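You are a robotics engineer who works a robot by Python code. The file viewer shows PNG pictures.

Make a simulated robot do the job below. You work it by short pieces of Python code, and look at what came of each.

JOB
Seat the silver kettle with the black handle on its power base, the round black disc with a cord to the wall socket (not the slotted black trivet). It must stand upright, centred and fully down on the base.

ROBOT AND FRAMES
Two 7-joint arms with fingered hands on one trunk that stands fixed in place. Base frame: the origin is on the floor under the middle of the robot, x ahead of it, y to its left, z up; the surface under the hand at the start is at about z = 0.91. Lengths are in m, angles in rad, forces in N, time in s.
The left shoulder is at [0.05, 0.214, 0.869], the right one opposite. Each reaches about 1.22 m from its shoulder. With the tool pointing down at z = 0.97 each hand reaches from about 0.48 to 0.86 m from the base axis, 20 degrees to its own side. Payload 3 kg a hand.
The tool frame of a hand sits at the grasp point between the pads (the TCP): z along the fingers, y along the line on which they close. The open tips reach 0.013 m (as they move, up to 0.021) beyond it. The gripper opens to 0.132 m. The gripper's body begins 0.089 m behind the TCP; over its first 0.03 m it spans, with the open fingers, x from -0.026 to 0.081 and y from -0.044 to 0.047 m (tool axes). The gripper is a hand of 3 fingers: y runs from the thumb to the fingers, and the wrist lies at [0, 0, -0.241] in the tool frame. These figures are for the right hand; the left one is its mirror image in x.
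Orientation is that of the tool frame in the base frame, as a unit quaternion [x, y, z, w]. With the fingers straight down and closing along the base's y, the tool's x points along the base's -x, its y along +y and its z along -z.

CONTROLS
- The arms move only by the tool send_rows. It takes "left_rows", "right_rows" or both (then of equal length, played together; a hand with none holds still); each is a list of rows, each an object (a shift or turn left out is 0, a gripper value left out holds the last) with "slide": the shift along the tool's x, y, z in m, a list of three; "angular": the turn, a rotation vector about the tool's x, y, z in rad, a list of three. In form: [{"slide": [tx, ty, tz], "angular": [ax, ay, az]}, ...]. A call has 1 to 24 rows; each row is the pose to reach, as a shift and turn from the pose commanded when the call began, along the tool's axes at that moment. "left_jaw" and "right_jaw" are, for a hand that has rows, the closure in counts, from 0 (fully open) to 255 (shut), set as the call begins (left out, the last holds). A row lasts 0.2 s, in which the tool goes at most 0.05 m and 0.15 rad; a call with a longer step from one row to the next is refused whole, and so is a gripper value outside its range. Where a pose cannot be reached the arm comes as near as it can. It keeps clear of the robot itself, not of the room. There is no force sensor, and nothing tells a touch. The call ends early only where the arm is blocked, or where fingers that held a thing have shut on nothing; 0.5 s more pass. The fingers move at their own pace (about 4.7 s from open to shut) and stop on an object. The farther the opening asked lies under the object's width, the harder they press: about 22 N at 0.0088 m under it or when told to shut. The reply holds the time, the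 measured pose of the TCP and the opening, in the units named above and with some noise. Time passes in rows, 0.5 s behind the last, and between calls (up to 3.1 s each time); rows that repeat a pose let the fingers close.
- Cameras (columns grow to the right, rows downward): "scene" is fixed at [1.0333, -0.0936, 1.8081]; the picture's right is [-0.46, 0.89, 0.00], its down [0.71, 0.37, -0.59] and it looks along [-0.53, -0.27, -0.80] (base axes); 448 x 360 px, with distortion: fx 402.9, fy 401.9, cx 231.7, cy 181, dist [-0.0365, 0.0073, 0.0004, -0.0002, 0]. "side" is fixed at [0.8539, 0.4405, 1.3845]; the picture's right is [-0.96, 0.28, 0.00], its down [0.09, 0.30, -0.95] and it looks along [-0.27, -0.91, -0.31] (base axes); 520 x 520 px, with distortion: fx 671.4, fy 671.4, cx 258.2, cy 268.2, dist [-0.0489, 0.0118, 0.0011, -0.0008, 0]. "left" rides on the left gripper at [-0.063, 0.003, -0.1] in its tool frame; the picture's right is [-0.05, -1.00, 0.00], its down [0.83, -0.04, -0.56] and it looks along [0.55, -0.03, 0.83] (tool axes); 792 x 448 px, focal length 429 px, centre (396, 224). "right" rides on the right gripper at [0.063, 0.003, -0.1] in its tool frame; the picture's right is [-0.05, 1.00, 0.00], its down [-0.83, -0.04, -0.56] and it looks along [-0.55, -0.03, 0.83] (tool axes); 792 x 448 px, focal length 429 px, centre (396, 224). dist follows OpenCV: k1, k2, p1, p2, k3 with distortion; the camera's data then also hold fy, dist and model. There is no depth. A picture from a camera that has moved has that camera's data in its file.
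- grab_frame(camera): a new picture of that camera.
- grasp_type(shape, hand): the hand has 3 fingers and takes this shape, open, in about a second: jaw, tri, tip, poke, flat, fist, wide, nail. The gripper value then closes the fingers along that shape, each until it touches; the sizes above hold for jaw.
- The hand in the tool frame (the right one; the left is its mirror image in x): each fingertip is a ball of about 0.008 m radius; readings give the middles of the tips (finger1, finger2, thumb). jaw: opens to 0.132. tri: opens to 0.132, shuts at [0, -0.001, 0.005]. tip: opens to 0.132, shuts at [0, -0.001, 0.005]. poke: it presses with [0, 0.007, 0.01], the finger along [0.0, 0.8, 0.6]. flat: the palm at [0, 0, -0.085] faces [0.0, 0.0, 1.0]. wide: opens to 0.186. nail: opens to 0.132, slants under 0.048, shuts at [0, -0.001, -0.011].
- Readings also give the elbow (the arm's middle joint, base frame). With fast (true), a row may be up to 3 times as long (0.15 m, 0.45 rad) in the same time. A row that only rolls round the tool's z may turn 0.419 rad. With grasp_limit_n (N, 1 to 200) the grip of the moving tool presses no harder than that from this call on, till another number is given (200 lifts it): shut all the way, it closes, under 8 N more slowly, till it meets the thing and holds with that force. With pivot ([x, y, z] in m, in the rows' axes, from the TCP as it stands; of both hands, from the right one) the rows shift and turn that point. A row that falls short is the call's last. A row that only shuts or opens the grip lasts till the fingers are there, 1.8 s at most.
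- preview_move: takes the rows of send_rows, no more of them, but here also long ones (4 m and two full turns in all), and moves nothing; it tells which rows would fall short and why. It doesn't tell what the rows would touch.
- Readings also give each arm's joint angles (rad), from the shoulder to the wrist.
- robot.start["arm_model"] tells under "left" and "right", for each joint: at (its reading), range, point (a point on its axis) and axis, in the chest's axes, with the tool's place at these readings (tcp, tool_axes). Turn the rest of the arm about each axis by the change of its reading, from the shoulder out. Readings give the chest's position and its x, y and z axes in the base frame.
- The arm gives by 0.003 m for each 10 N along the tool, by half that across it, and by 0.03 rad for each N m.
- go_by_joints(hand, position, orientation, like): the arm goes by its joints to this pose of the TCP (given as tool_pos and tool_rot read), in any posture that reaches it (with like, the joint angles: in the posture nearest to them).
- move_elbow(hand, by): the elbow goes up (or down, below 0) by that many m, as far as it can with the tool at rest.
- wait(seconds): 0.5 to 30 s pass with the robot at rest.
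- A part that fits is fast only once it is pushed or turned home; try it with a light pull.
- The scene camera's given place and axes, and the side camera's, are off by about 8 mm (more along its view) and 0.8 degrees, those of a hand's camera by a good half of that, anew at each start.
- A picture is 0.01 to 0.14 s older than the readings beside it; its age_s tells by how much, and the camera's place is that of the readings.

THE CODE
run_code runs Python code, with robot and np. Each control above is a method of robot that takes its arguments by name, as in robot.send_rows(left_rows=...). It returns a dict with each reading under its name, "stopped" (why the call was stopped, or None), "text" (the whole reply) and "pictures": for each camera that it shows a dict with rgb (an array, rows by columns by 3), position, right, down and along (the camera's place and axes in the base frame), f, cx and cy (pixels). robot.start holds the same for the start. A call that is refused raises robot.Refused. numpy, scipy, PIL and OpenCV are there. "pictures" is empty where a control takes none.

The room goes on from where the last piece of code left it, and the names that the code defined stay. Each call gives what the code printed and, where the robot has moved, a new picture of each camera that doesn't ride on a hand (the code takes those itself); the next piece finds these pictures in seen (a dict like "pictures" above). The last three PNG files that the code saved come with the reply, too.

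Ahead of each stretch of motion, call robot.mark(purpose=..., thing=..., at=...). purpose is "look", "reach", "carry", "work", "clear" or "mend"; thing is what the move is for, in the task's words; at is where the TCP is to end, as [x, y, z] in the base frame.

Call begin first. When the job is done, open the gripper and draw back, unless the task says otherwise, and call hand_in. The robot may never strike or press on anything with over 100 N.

Request:
begin()

```text
The code runs in /workdir/runs/start0.
clock: 0.0
left_tool_pos: [0.4335, -0.0604, 1.156]
left_tool_rot: [0.247, 0.969, 0.0, -0.001]
left_opening: 0.1318
left_shape: jaw
left_fingertips: [[-0.0116, 0.0738, 0.0049], [0.0116, 0.0743, 0.0047], [0.0002, -0.0749, 0.0042]]
left_joint angles: [-0.618, 0.066, -0.003, 0.311, 0.005, 0.565, 1.693]
left_elbow: [0.2315, 0.0836, 1.4764]
right_tool_pos: [0.4159, -0.4733, 1.1903]
right_tool_rot: [0.246, 0.969, 0.0, 0.001]
right_opening: 0.1321
right_shape: jaw
right_fingertips: [[0.0118, 0.0739, 0.0057], [-0.0116, 0.0739, 0.0043], [-0.0003, -0.0758, 0.0043]]
right_joint angles: [0.527, 0.051, 0.052, 0.298, -0.105, 0.599, -1.639]
right_elbow: [0.2037, -0.3376, 1.4912]
chest position: [0.0008, -0.0004, 0.9538]
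chest axes: [[1.0, 0.0, 0.0], [0.0, 1.0, 0.0], [0.0, 0.0, 1.0]]
at 0 s; pictures: scene, side
```

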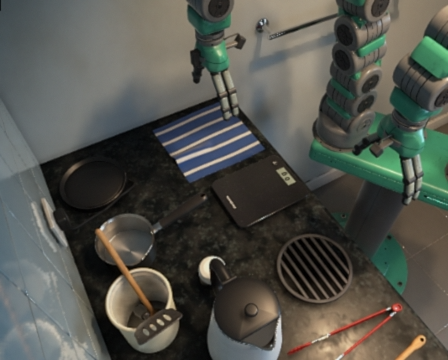

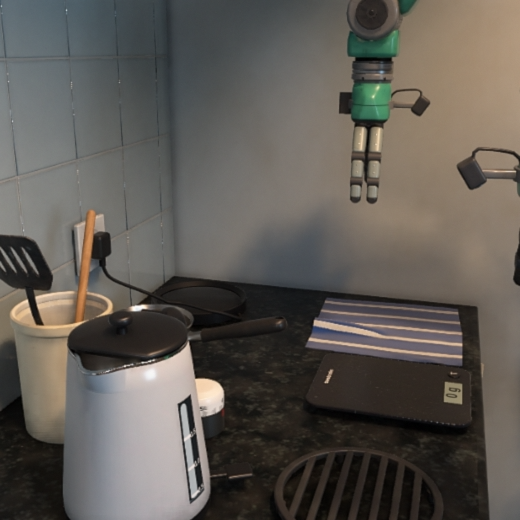

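```python
import cv2, json
from PIL import Image
print(robot.start.keys())
print(robot.start['text'])
print(json.dumps(robot.start['arm_model'], default=lambda o: np.array(o).tolist()))
P={}
for c in ['scene','side','left','right']:
    r=robot.grab_frame(camera=c)
    p=r['pictures'][c]; P[c]=p
    print(c,{k:v for k,v in p.items() if k!='rgb'})
    Image.fromarray(p['rgb']).save(f'{c}0.png')
def up(img,s,name,box=None):
    im=Image.fromarray(img)
    if box: im=im.crop(box)
    im=im.resize((int(im.width*s),int(im.height*s)),Image.BICUBIC); im.save(name)
up(P['scene']['rgb'],3,'a.png')
up(P['left']['rgb'],1.5,'b.png')
up(P['right']['rgb'],1.5,'c.png')
```

```text
dict_keys(['stopped', 'text', 'clock', 'left_tool_pos', 'left_tool_rot', 'left_opening', 'left_shape', 'left_fingertips', 'left_joint angles', 'left_elbow', 'right_tool_pos', 'right_tool_rot', 'right_opening', 'right_shape', 'right_fingertips', 'right_joint angles', 'right_elbow', 'chest position', 'chest axes', 'pictures', 'arm_model'])
clock: 0.0
left_tool_pos: [0.4335, -0.0604, 1.156]
left_tool_rot: [0.247, 0.969, 0.0, -0.001]
left_opening: 0.1318
left_shape: jaw
left_fingertips: [[-0.0116, 0.0738, 0.0049], [0.0116, 0.0743, 0.0047], [0.0002, -0.0749, 0.0042]]
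left_joint angles: [-0.618, 0.066, -0.003, 0.311, 0.005, 0.565, 1.693]
left_elbow: [0.2315, 0.0836, 1.4764]
right_tool_pos: [0.4159, -0.4733, 1.1903]
right_tool_rot: [0.246, 0.969, 0.0, 0.001]
right_opening: 0.1321
right_shape: jaw
right_fingertips: [[0.0118, 0.0739, 0.0057], [-0.0116, 0.0739, 0.0043], [-0.0003, -0.0758, 0.0043]]
right_joint angles: [0.527, 0.051, 0.052, 0.298, -0.105, 0.599, -1.639]
right_elbow: [0.2037, -0.3376, 1.4912]
chest position: [0.0008, -0.0004, 0.9538]
chest axes: [[1.0, 0.0, 0.0], [0.0, 1.0, 0.0], [0.0, 0.0, 1.0]]
{"left": {"at": [-0.61854, 0.0665, -0.00279, 0.31102, 0.00541, 0.56601, 1.69349], "range": [[-2.46091, 2.46091], [-0.41888, 0.64577], [-0.62832, 0.62832], [-0.29671, 0.64577], [-2.86234, 2.86234], [-0.68068, 0.68068], [-3.00197, 3.00197]], "point": [[0.05, 0.2138, -0.085], [0.0623, 0.205, 0.1507], [0.0866, 0.1874, 0.2992], [0.2293, 0.0842, 0.5233], [0.2905, 0.0405, 0.5329], [0.4321, -0.0607, 0.445], [0.4321, -0.0607, 0.385]], "axis": [[0.0, 0.0, 1.0], [1.7396, 2.4441, 0.0], [-1.5971, 1.1367, 0.3964], [2.323, 3.2563, 0.0215], [-0.8071, 0.5766, -0.1267], [1.7439, 2.441, 0.0001], [0.0001, -0.0001, 1.0]], "slides": [false, false, false, false, false, false, false], "tcp": [0.4321, -0.0607, 0.2037], "tool_axes": [[-0.8787, 0.4773, 0.0002], [0.4773, 0.8787, 0.0001], [-0.0001, 0.0001, -1.0]]}, "right": {"at": [0.52709, 0.05114, 0.05149, 0.29758, -0.10437, 0.59865, -1.63956], "range": [[-2.46091, 2.46091], [-0.41888, 0.64577], [-0.62832, 0.62832], [-0.29671, 0.64577], [-2.86234, 2.86234], [-0.68068, 0.68068], [-3.00197, 3.00197]], "point": [[0.05, -0.2137, -0.085], [0.06, -0.2196, 0.151], [0.0781, -0.2346, 0.3007], [0.2043, -0.3388, 0.5358], [0.2666, -0.3785, 0.5527], [0.416, -0.4734, 0.4771], [0.416, -0.4734, 0.4171]], "axis": [[0.0, 0.0,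 -1.0], [1.5091, 2.5928, 0.0], [1.7082, -0.9942, -0.3057], [2.0558, 3.4071, 0.4068], [0.8226, -0.523, 0.2231], [1.6095, 2.5317, 0.0003], [-0.0001, 0.0002, -1.0]], "slides": [false, false, false, false, false, false, false], "tcp": [0.416, -0.4734, 0.2357], "tool_axes": [[-0.8788, 0.4773, 0.0002], [0.4773, 0.8788, 0.0001], [-0.0001, 0.0002, -1.0]]}}
scene {'position': array([ 1.0333, -0.0936,  1.8081]), 'right': array([-0.4622,  0.8868,  0.    ]), 'down': array([ 0.7132,  0.3717, -0.5943]), 'along': array([-0.5271, -0.2747, -0.8042]), 'f': 402.9, 'cx': 231.7, 'cy': 181.0, 'fy': 401.9, 'dist': array([-0.0365,  0.0073,  0.0004, -0.0002,  0.    ]), 'model': 'radial', 'age_s': 0.107}
side {'position': array([0.8539, 0.4405, 1.3845]), 'right': array([-0.96  ,  0.2799,  0.    ]), 'down': array([ 0.0878,  0.3011, -0.9496]), 'along': array([-0.2658, -0.9116, -0.3136]), 'f': 671.4, 'cx': 258.2, 'cy': 268.2, 'fy': 671.4, 'dist': array([-0.0489,  0.0118,  0.0011, -0.0008,  0.    ]), 'model': 'radial', 'age_s': 0.086}
left {'position': array([ 0.4898, -0.0888,  1.2573]), 'right': array([-4.301e-01, -9.027e-01,  2.000e-04]), 'down': array([-0.7513,  0.3581,  0.5543]), 'along': array([-0.5004,  0.2383, -0.8323]), 'f': 428.9, 'cx': 396.0, 'cy': 224.0, 'age_s': 0.044}
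right {'position': array([ 0.3619, -0.44  ,  1.2905]), 'right': array([5.222e-01, 8.529e-01, 6.000e-04]), 'down': array([ 0.709 , -0.4344,  0.5556]), 'along': array([ 0.4741, -0.2897, -0.8314]), 'f': 428.9, 'cx': 396.0, 'cy': 224.0, 'age_s': 0.028}
at 0 s; pictures: a.png, b.png, c.png
```

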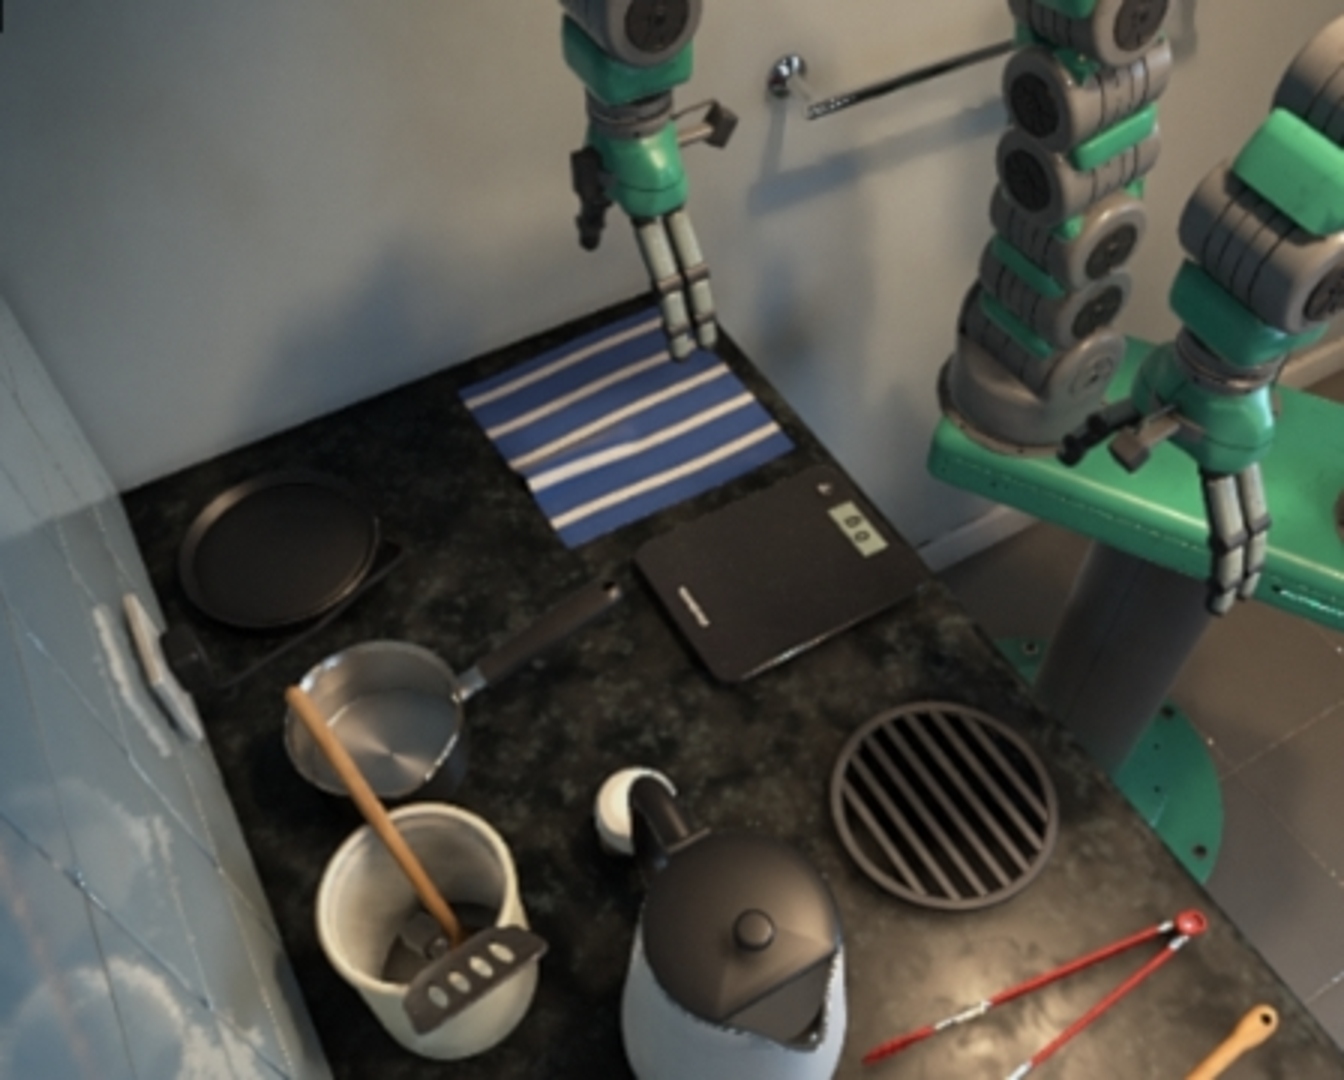

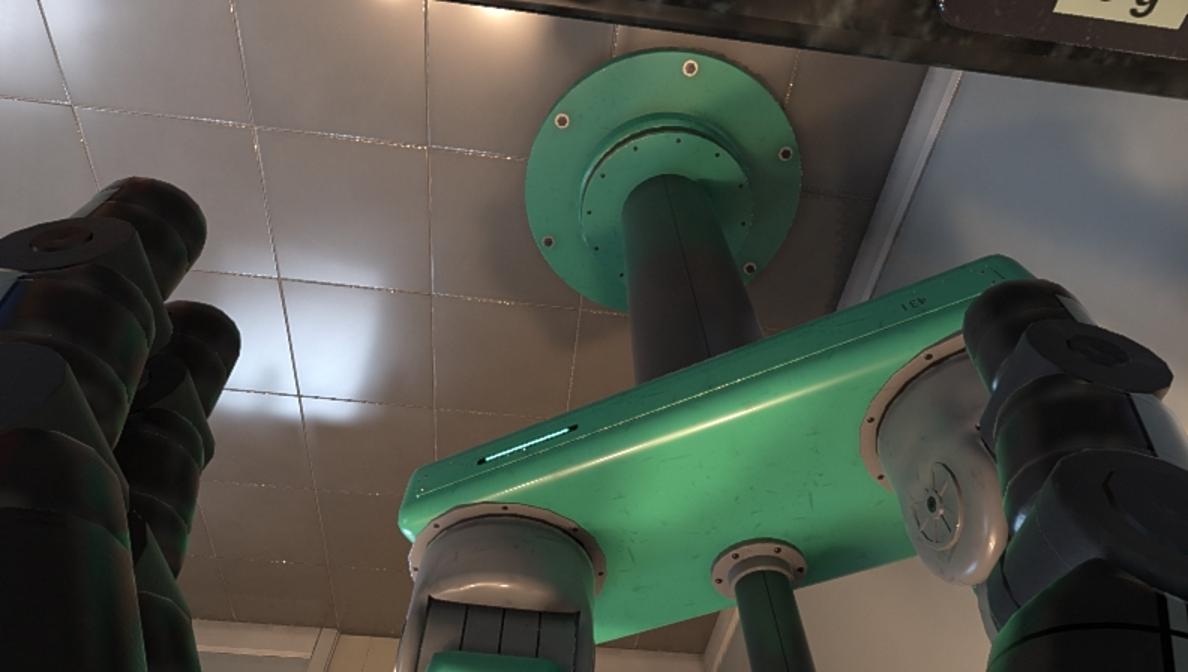

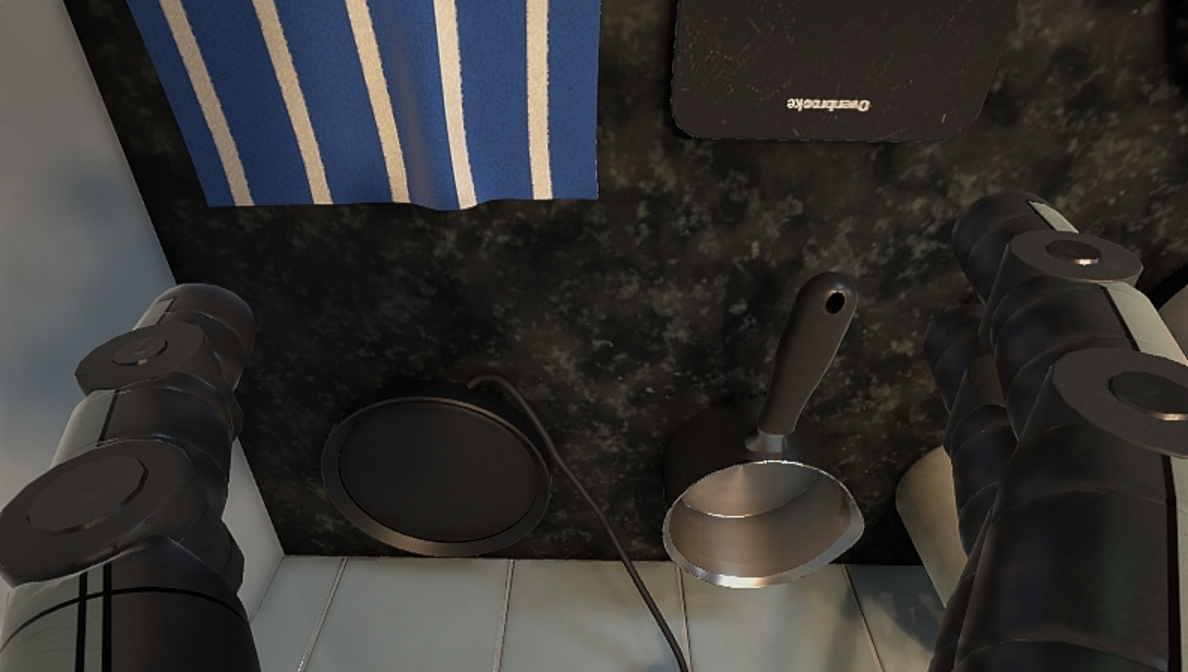

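```python
def avg(c,n=8):
    ims=[]
    for i in range(n):
        p=robot.grab_frame(camera=c)['pictures'][c]; ims.append(p['rgb'].astype(float))
    p=dict(p); p['rgb']=np.mean(ims,0).astype(np.uint8); p['f32']=np.mean(ims,0); return p
for c in ['scene','side','right']:
    P[c]=avg(c,6)
def gam(img,g=0.6): return (255*(np.clip(img,0,255)/255.)**g).astype(np.uint8)
up(gam(P['scene']['f32']),8,'a.png',(180,240,320,360))
up(gam(P['side']['f32']),4,'b.png',(30,260,310,520))
up(gam(P['right']['f32']),5,'c.png',(190,230,420,400))
print(robot.grab_frame(camera='side')['clock'] if 'clock' in robot.grab_frame(camera='side') else '')
```

```text
at 0 s; pictures: a.png, b.png, c.png
```

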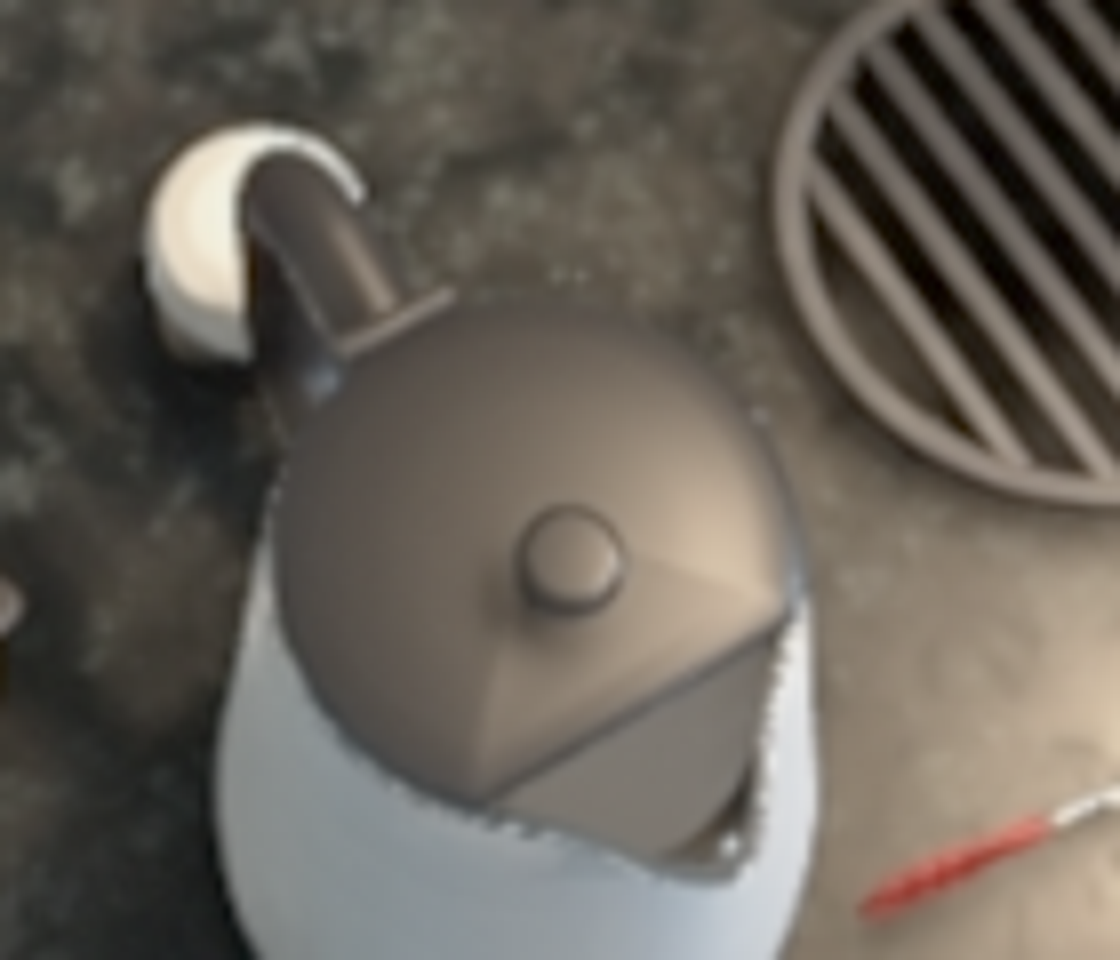

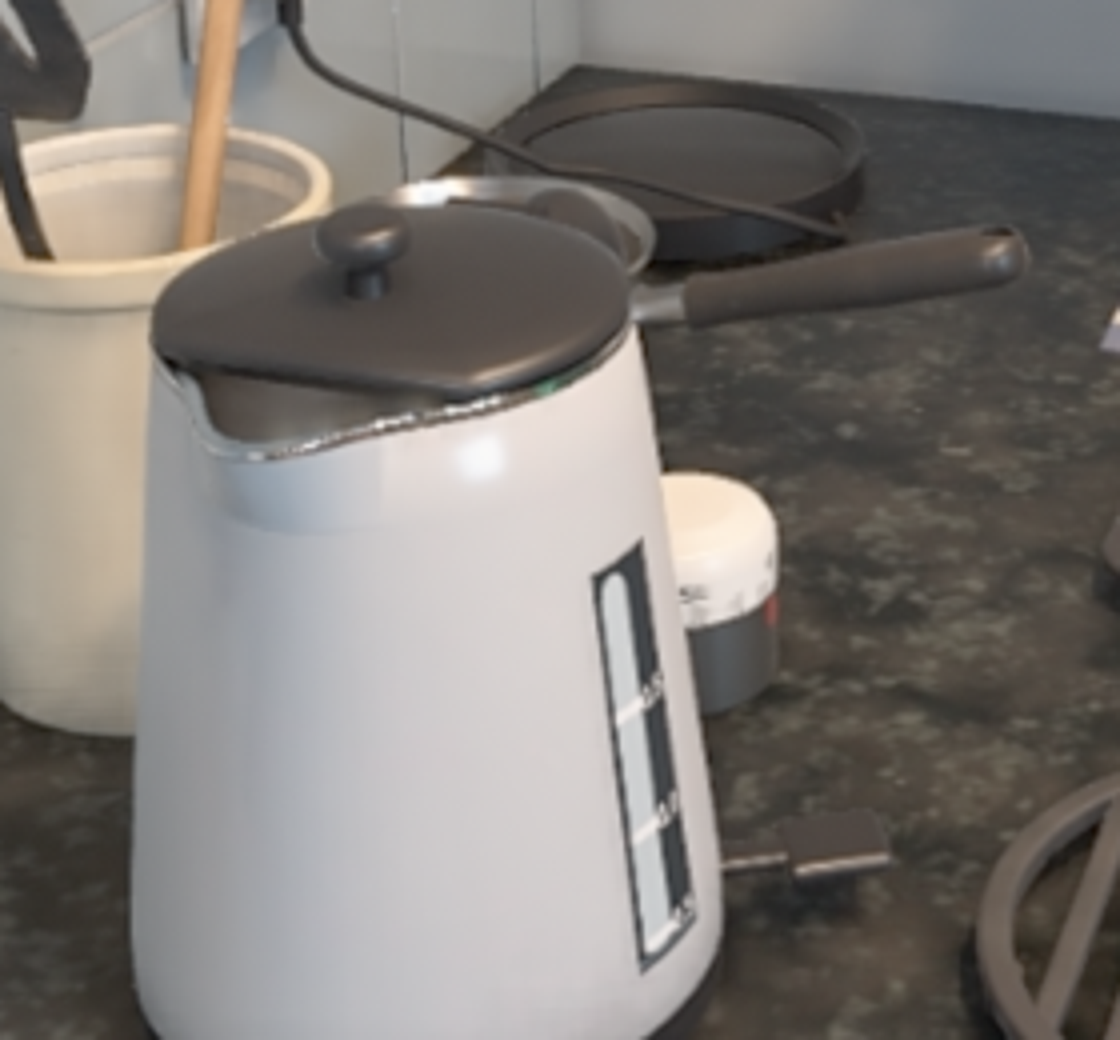

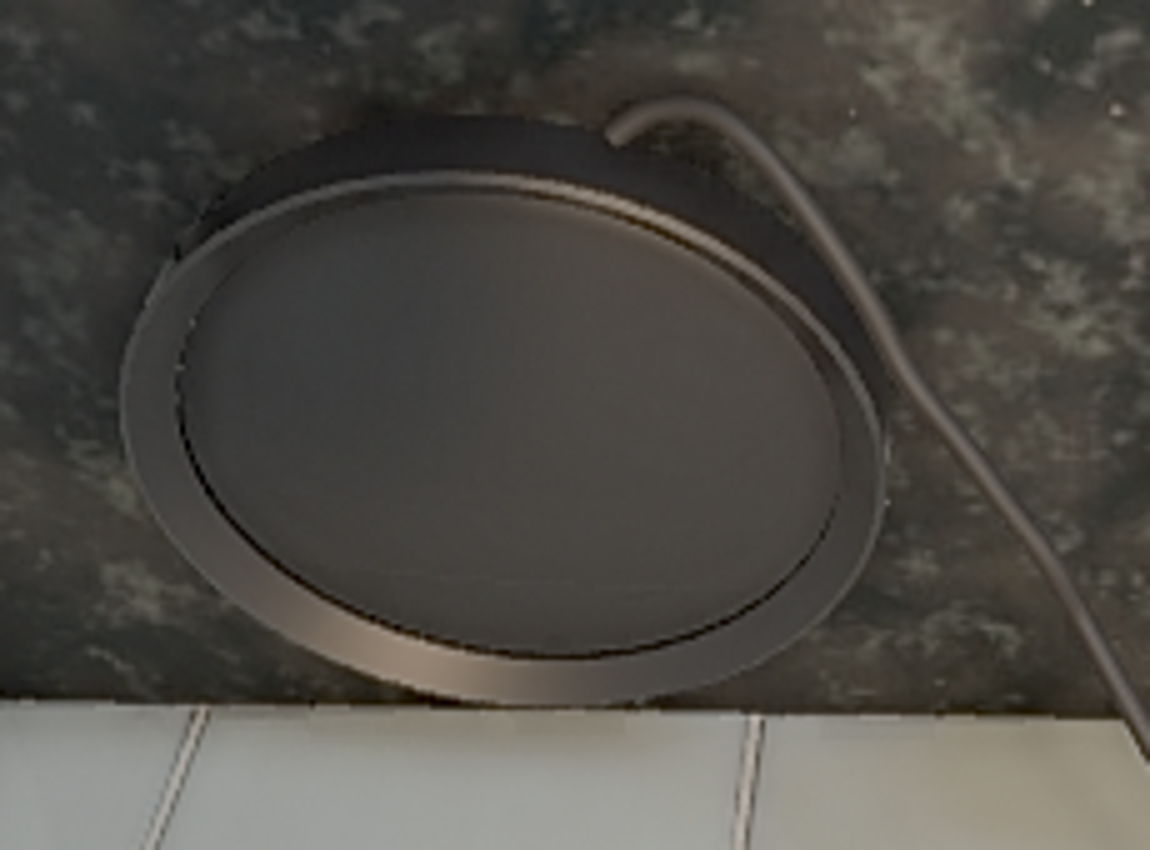

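```python
from scipy.spatial.transform import Rotation as R
from scipy.optimize import least_squares
def camR(p): 
    M=np.array([p['right'],p['down'],p['along']],float)
    u,s,vt=np.linalg.svd(M); return u@vt
def K(p): return np.array([[p['f'],0,p['cx']],[0,p.get('fy',p['f']),p['cy']],[0,0,1.]])
def D(p): return np.array(p.get('dist',np.zeros(5)),float)
def proj(p,X):
    X=np.atleast_2d(np.array(X,float)); Xc=(X-p['position'])@camR(p).T
    uv,_=cv2.projectPoints(Xc,np.zeros(3),np.zeros(3),K(p),D(p)); return uv.reshape(-1,2)
def ray(p,uv):
    n=cv2.undistortPoints(np.array(uv,float).reshape(-1,1,2),K(p),D(p)).reshape(-1,2)
    d=np.c_[n,np.ones(len(n))]@camR(p); return d/np.linalg.norm(d,axis=1,keepdims=True)
def onz(p,uv,z):
    d=ray(p,uv); t=(z-p['position'][2])/d[:,2]; return p['position']+d*t[:,None]
def tri(obs):
    A=np.zeros((3,3));b=np.zeros(3)
    for p,uv in obs:
        d=ray(p,uv)[0]; M=np.eye(3)-np.outer(d,d); A+=M; b+=M@p['position']
    X=np.linalg.solve(A,b)
    return X,[np.round(proj(p,X)[0]-uv,1) for p,uv in obs]
np.set_printoptions(precision=4,suppress=True)
S,SD,RC=P['scene'],P['side'],P['right']
def cr(box,s,u,v): return (box[0]+(u+.5)/s-.5, box[1]+(v+.5)/s-.5)
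a=lambda u,v:cr((180,240),8,u,v); b=lambda u,v:cr((30,260),4,u,v); c_=lambda u,v:cr((190,230),5,u,v)
print('knob',tri([(S,a(571,560)),(SD,b(362,235))]))
print('spout',tri([(S,a(728,875)),(SD,b(245,455))]))
print('lid corner1',tri([(S,a(790,612)),(SD,b(465,395))]))
print('lid corner2',tri([(S,a(478,805)),(SD,b(160,350))]))
print('handle top?',tri([(S,a(285,190)),(SD,b(565,200))]))
print('corner',tri([(S,(121/3,494/3)),(SD,b(580,66)),(RC,(285/1.5,555/1.5))]))
print('pan handle hole',tri([(S,(610/3,588/3)),(SD,b(1000,232)),(RC,(835/1.5,301/1.5))]))
print('base centre',tri([(S,(279/3,548/3)),(SD,b(675,150)),(RC,c_(503,438))]))
print('timer top',tri([(S,a(255,225)),(SD,b(700,505))]))
print('cloth corner', tri([(S,(460/3,392/3)),(SD,(326,298)),(RC,(207/1.5,206/1.5))]))
print('cloth corner', tri([(S,(570/3,547/3)),(SD,(305,346)),(RC,(598/1.5,198/1.5))]))
print('spoon tip', tri([(S,(294/3,692/3)),(SD,(91,212))]))
```

```text
knob (array([ 0.8155, -0.17  ,  1.136 ]), [array([ 0.3, -0.8]), array([-1.3,  0.6])])
spout (array([ 0.8496, -0.1154,  1.1082]), [array([ 0.6, -1.8]), array([-3.2,  1.3])])
lid corner1 (array([ 0.7971, -0.1256,  1.1121]), [array([ 0.1, -0.4]), array([-0.6,  0.3])])
lid corner2 (array([ 0.8643, -0.167 ,  1.1135]), [array([ 0.2, -0.5]), array([-0.9,  0.3])])
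handle top? (array([ 0.7524, -0.2742,  1.0972]), [array([ 0.6, -1.4]), array([-2.3,  1.1])])
corner (array([ 0.6402, -0.9334,  0.9074]), [array([-2.3, -3.2]), array([1. , 1.6]), array([ 6.8, -2.3])])
pan handle hole (array([ 0.573 , -0.4168,  1.0048]), [array([-2.1, -3.1]), array([-1. ,  4.1]), array([ 7.6, -1.5])])
base centre (array([ 0.6258, -0.7433,  0.922 ]), [array([-2. , -3.6]), array([1.1, 3.9]), array([5.8, 1. ])])
timer top (array([ 0.7129, -0.3081,  0.974 ]), [array([ 1.4, -2.9]), array([-5.1,  2.5])])
cloth corner (array([ 0.3732, -0.7193,  0.9064]), [array([-2.3, -3.6]), array([0.9, 1.7]), array([12.2, -2.2])])
cloth corner (array([ 0.4951, -0.5115,  0.908 ]), [array([-2. , -2.8]), array([0.2, 3.2]), array([ 6.3, -0.9])])
spoon tip (array([ 0.8252, -0.474 ,  1.1715]), [array([ 0.4, -0.9]), array([-1.2,  0.5])])
at 0 s; pictures: none, as the robot has not moved
```

```python
st=robot.start
def pose(r,h='right'): return np.array(r[h+'_tool_pos'],float),R.from_quat(r[h+'_tool_rot'])
def tips(r,h='right'):
    p,q=pose(r,h); return p+q.apply(np.array(r[h+'_fingertips']))
def show(p,name,box=None,s=4,pts=None,lines=None,g=0.6,grid=0):
    img=gam(p.get('f32',p['rgb']).astype(float),g)
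    if box is None: box=(0,0,img.shape[1],img.shape[0])
    im=Image.fromarray(img).crop(box); im=np.array(im.resize((int(im.width*s),int(im.height*s)),Image.BICUBIC))
    T=lambda uv:((np.array(uv)-box[:2]+.5)*s-.5)
    if grid:
        for u in range((box[0]//grid+1)*grid,box[2],grid):
            x=int(T((u,0))[0]); cv2.line(im,(x,0),(x,10),(255,255,0),1); cv2.putText(im,str(u),(x-12,22),0,0.4,(255,255,0),1)
        for v in range((box[1]//grid+1)*grid,box[3],grid):
            y=int(T((0,v))[1]); cv2.line(im,(0,y),(10,y),(255,255,0),1); cv2.putText(im,str(v),(12,y+4),0,0.4,(255,255,0),1)
    if pts is not None:
        for uv in proj(p,pts):
            if np.all(np.abs(uv)<5000): cv2.circle(im,tuple(int(round(x)) for x in T(uv)),3,(255,0,0),-1)
    cols=[(0,255,0),(255,0,255),(0,255,255),(255,128,0),(255,0,0),(255,255,0)]
    for i,L in enumerate(lines or []):
        L=np.array(L); ok=((L-p['position'])@camR(p)[2])>0.01
        if ok.sum()>1:
            uv=np.clip(T(proj(p,L[ok])),-1e4,1e4); cv2.polylines(im,[np.round(uv*16).astype(np.int32)],False,cols[i%6],1,cv2.LINE_AA,4)
    Image.fromarray(im).save(name)
T0=np.vstack([tips(st,'right'),tips(st,'left'),P['right']['position'],P['left']['position']])
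print(T0); print(proj(S,T0)); print(proj(SD,T0))
show(S,'a.png',(170,0,448,230),5,T0,grid=10)
show(SD,'b.png',(310,40,520,300),5,T0,grid=10)
show(RC,'c.png',None,2,T0[:3],grid=20)
```

```text
[[ 0.4408 -0.4027  1.1846]
 [ 0.4614 -0.4139  1.1861]
 [ 0.38   -0.5401  1.186 ]
 [ 0.479  -0.0012  1.151 ]
 [ 0.4589  0.0104  1.1513]
 [ 0.3975 -0.1261  1.1518]
 [ 0.3619 -0.44    1.2905]
 [ 0.4898 -0.0888  1.2573]]
[[231.5703 106.4663]
 [222.7943 110.0658]
 [192.6678  72.4598]
 [401.904  195.8763]
 [410.0074 190.659 ]
 [353.735  146.3494]
 [233.1372  42.3368]
 [372.3648 148.906 ]]
[[372.4389 196.8303]
 [355.768  195.0441]
 [369.8319 176.478 ]
 [531.3593 332.8615]
 [559.6472 335.0889]
 [520.1531 277.9476]
 [414.6931 116.469 ]
 [475.1097 192.29  ]]
at 0 s; pictures: a.png, b.png, c.png
```

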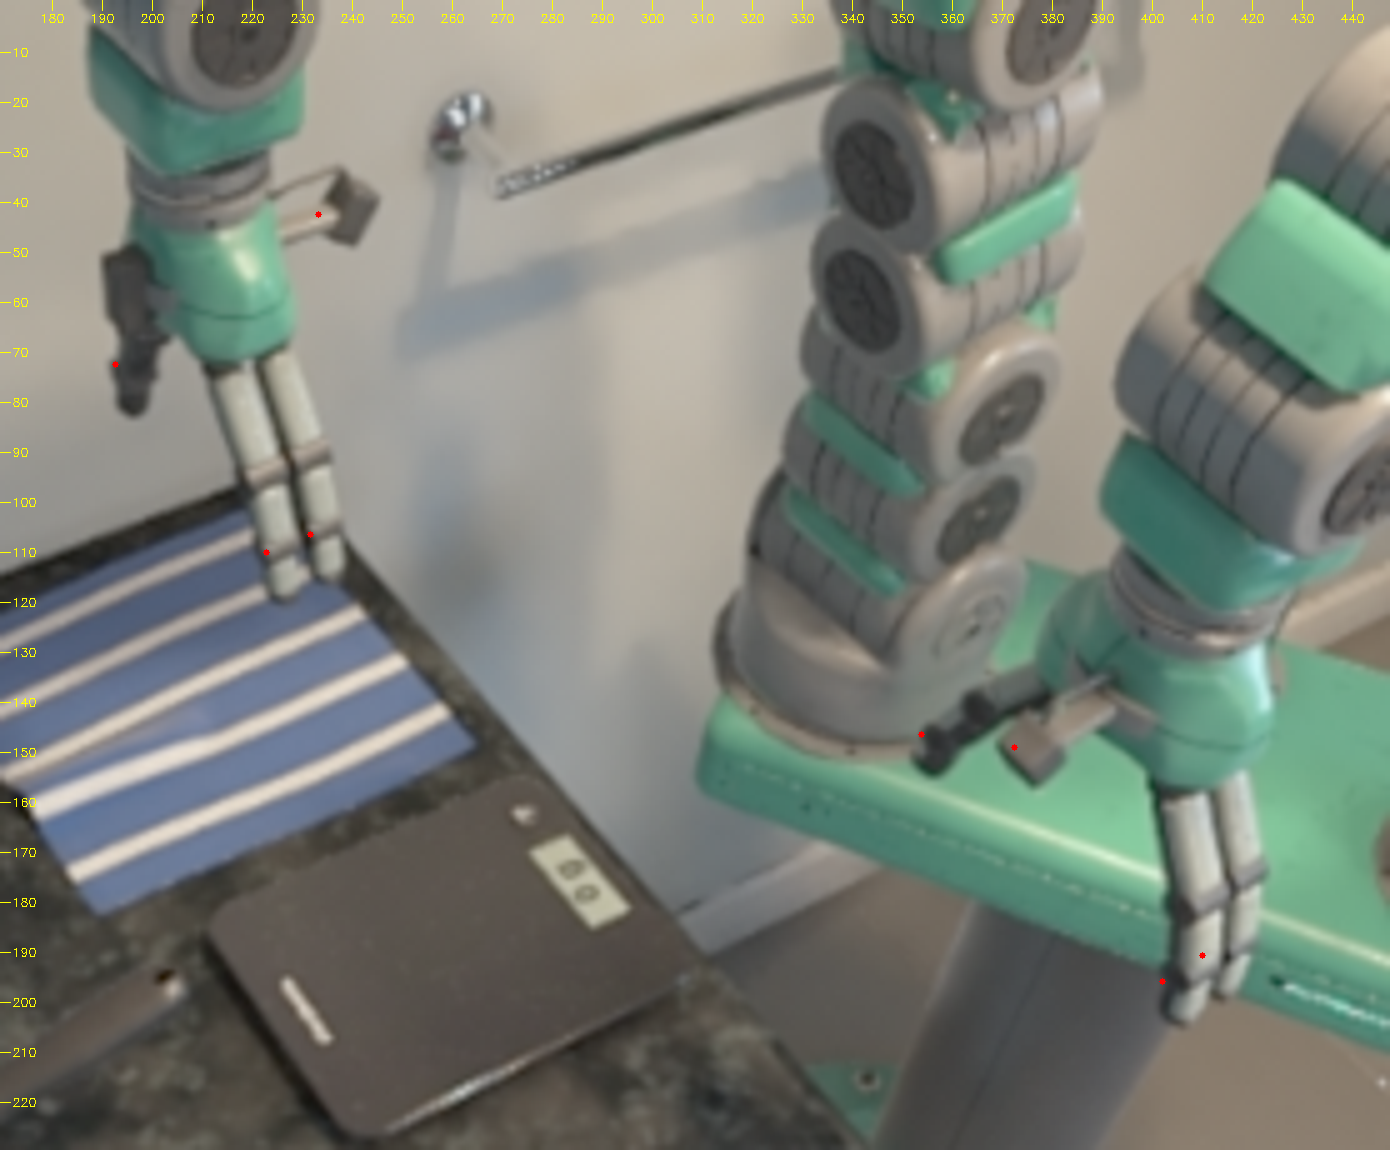

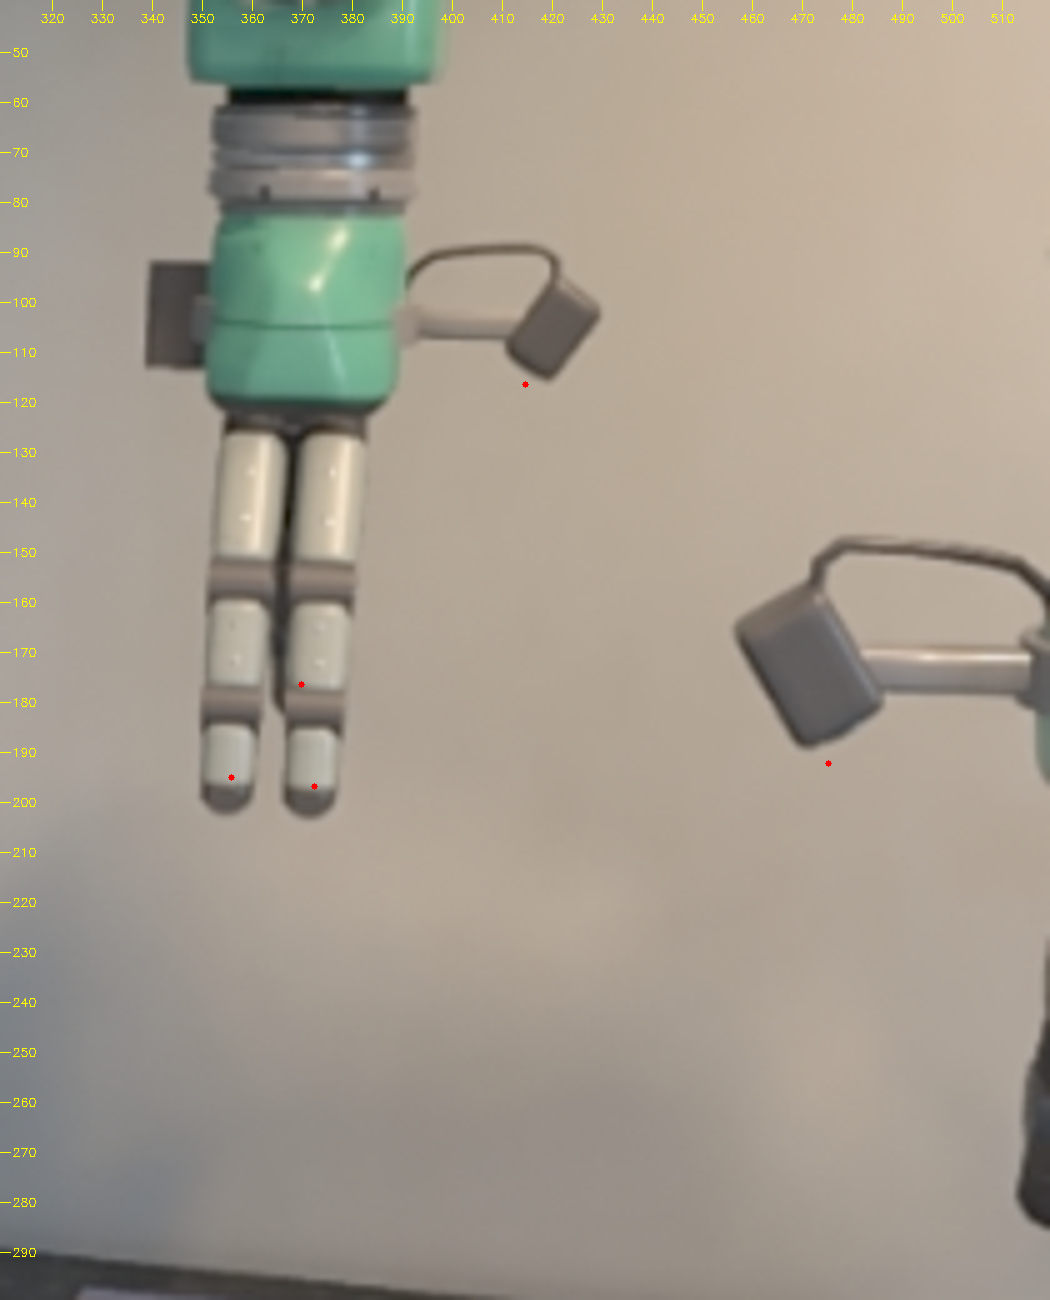

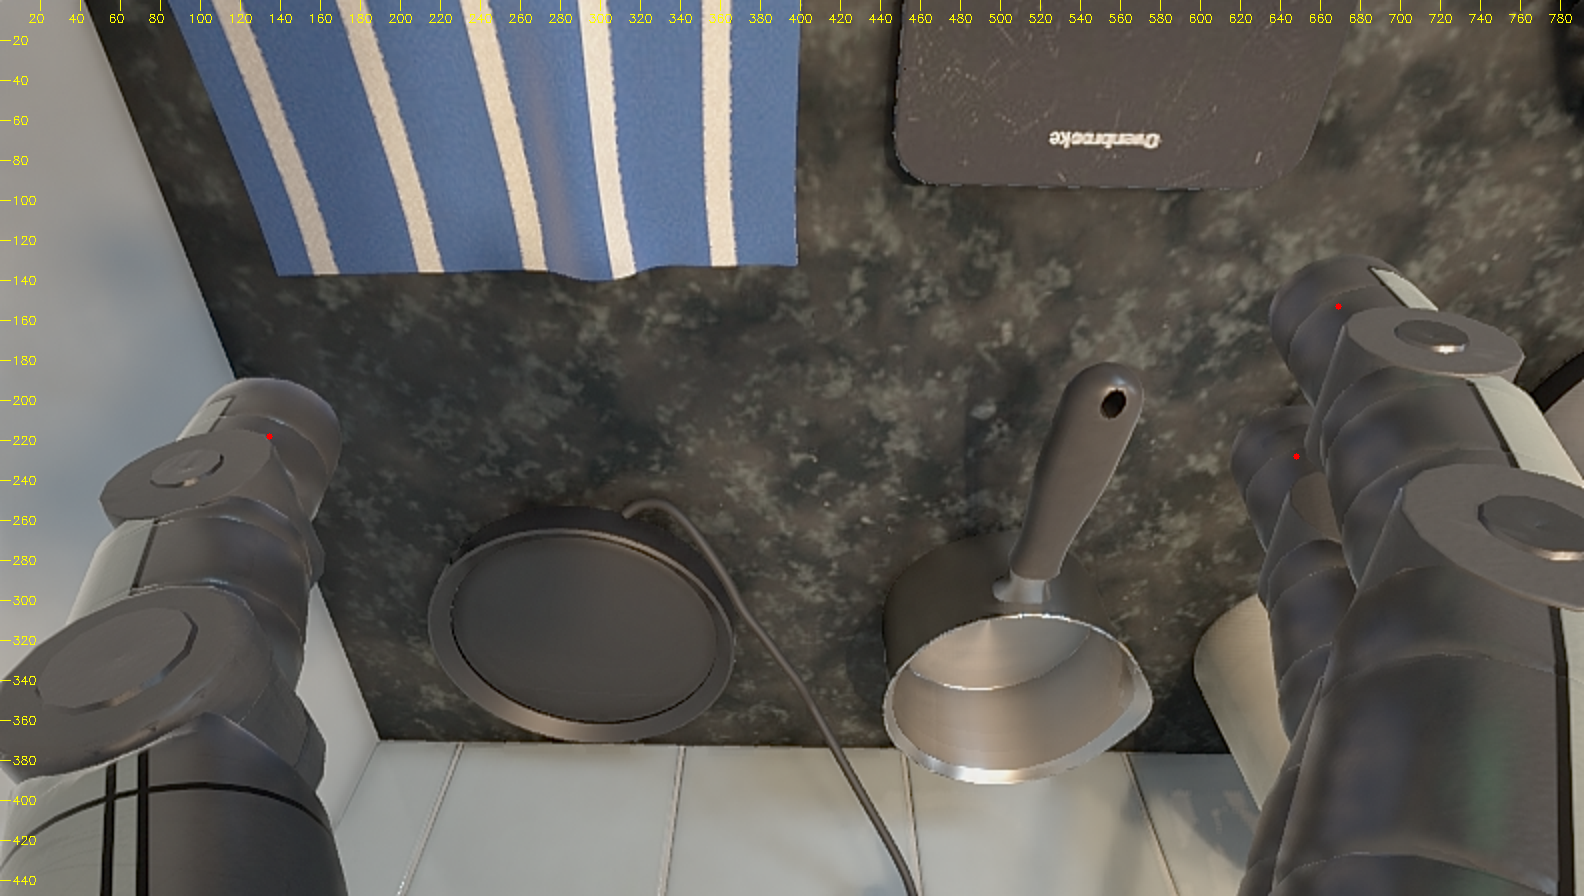

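```python
show(S,'a.png',(20,90,320,300),5,None,grid=10,g=0.5)
show(SD,'b.png',(140,260,500,450),4.4,None,grid=10,g=0.5)
show(SD,'c.png',(0,180,280,520),3.5,None,grid=10,g=0.5)
```

```text
at 0 s; pictures: a.png, b.png, c.png
```

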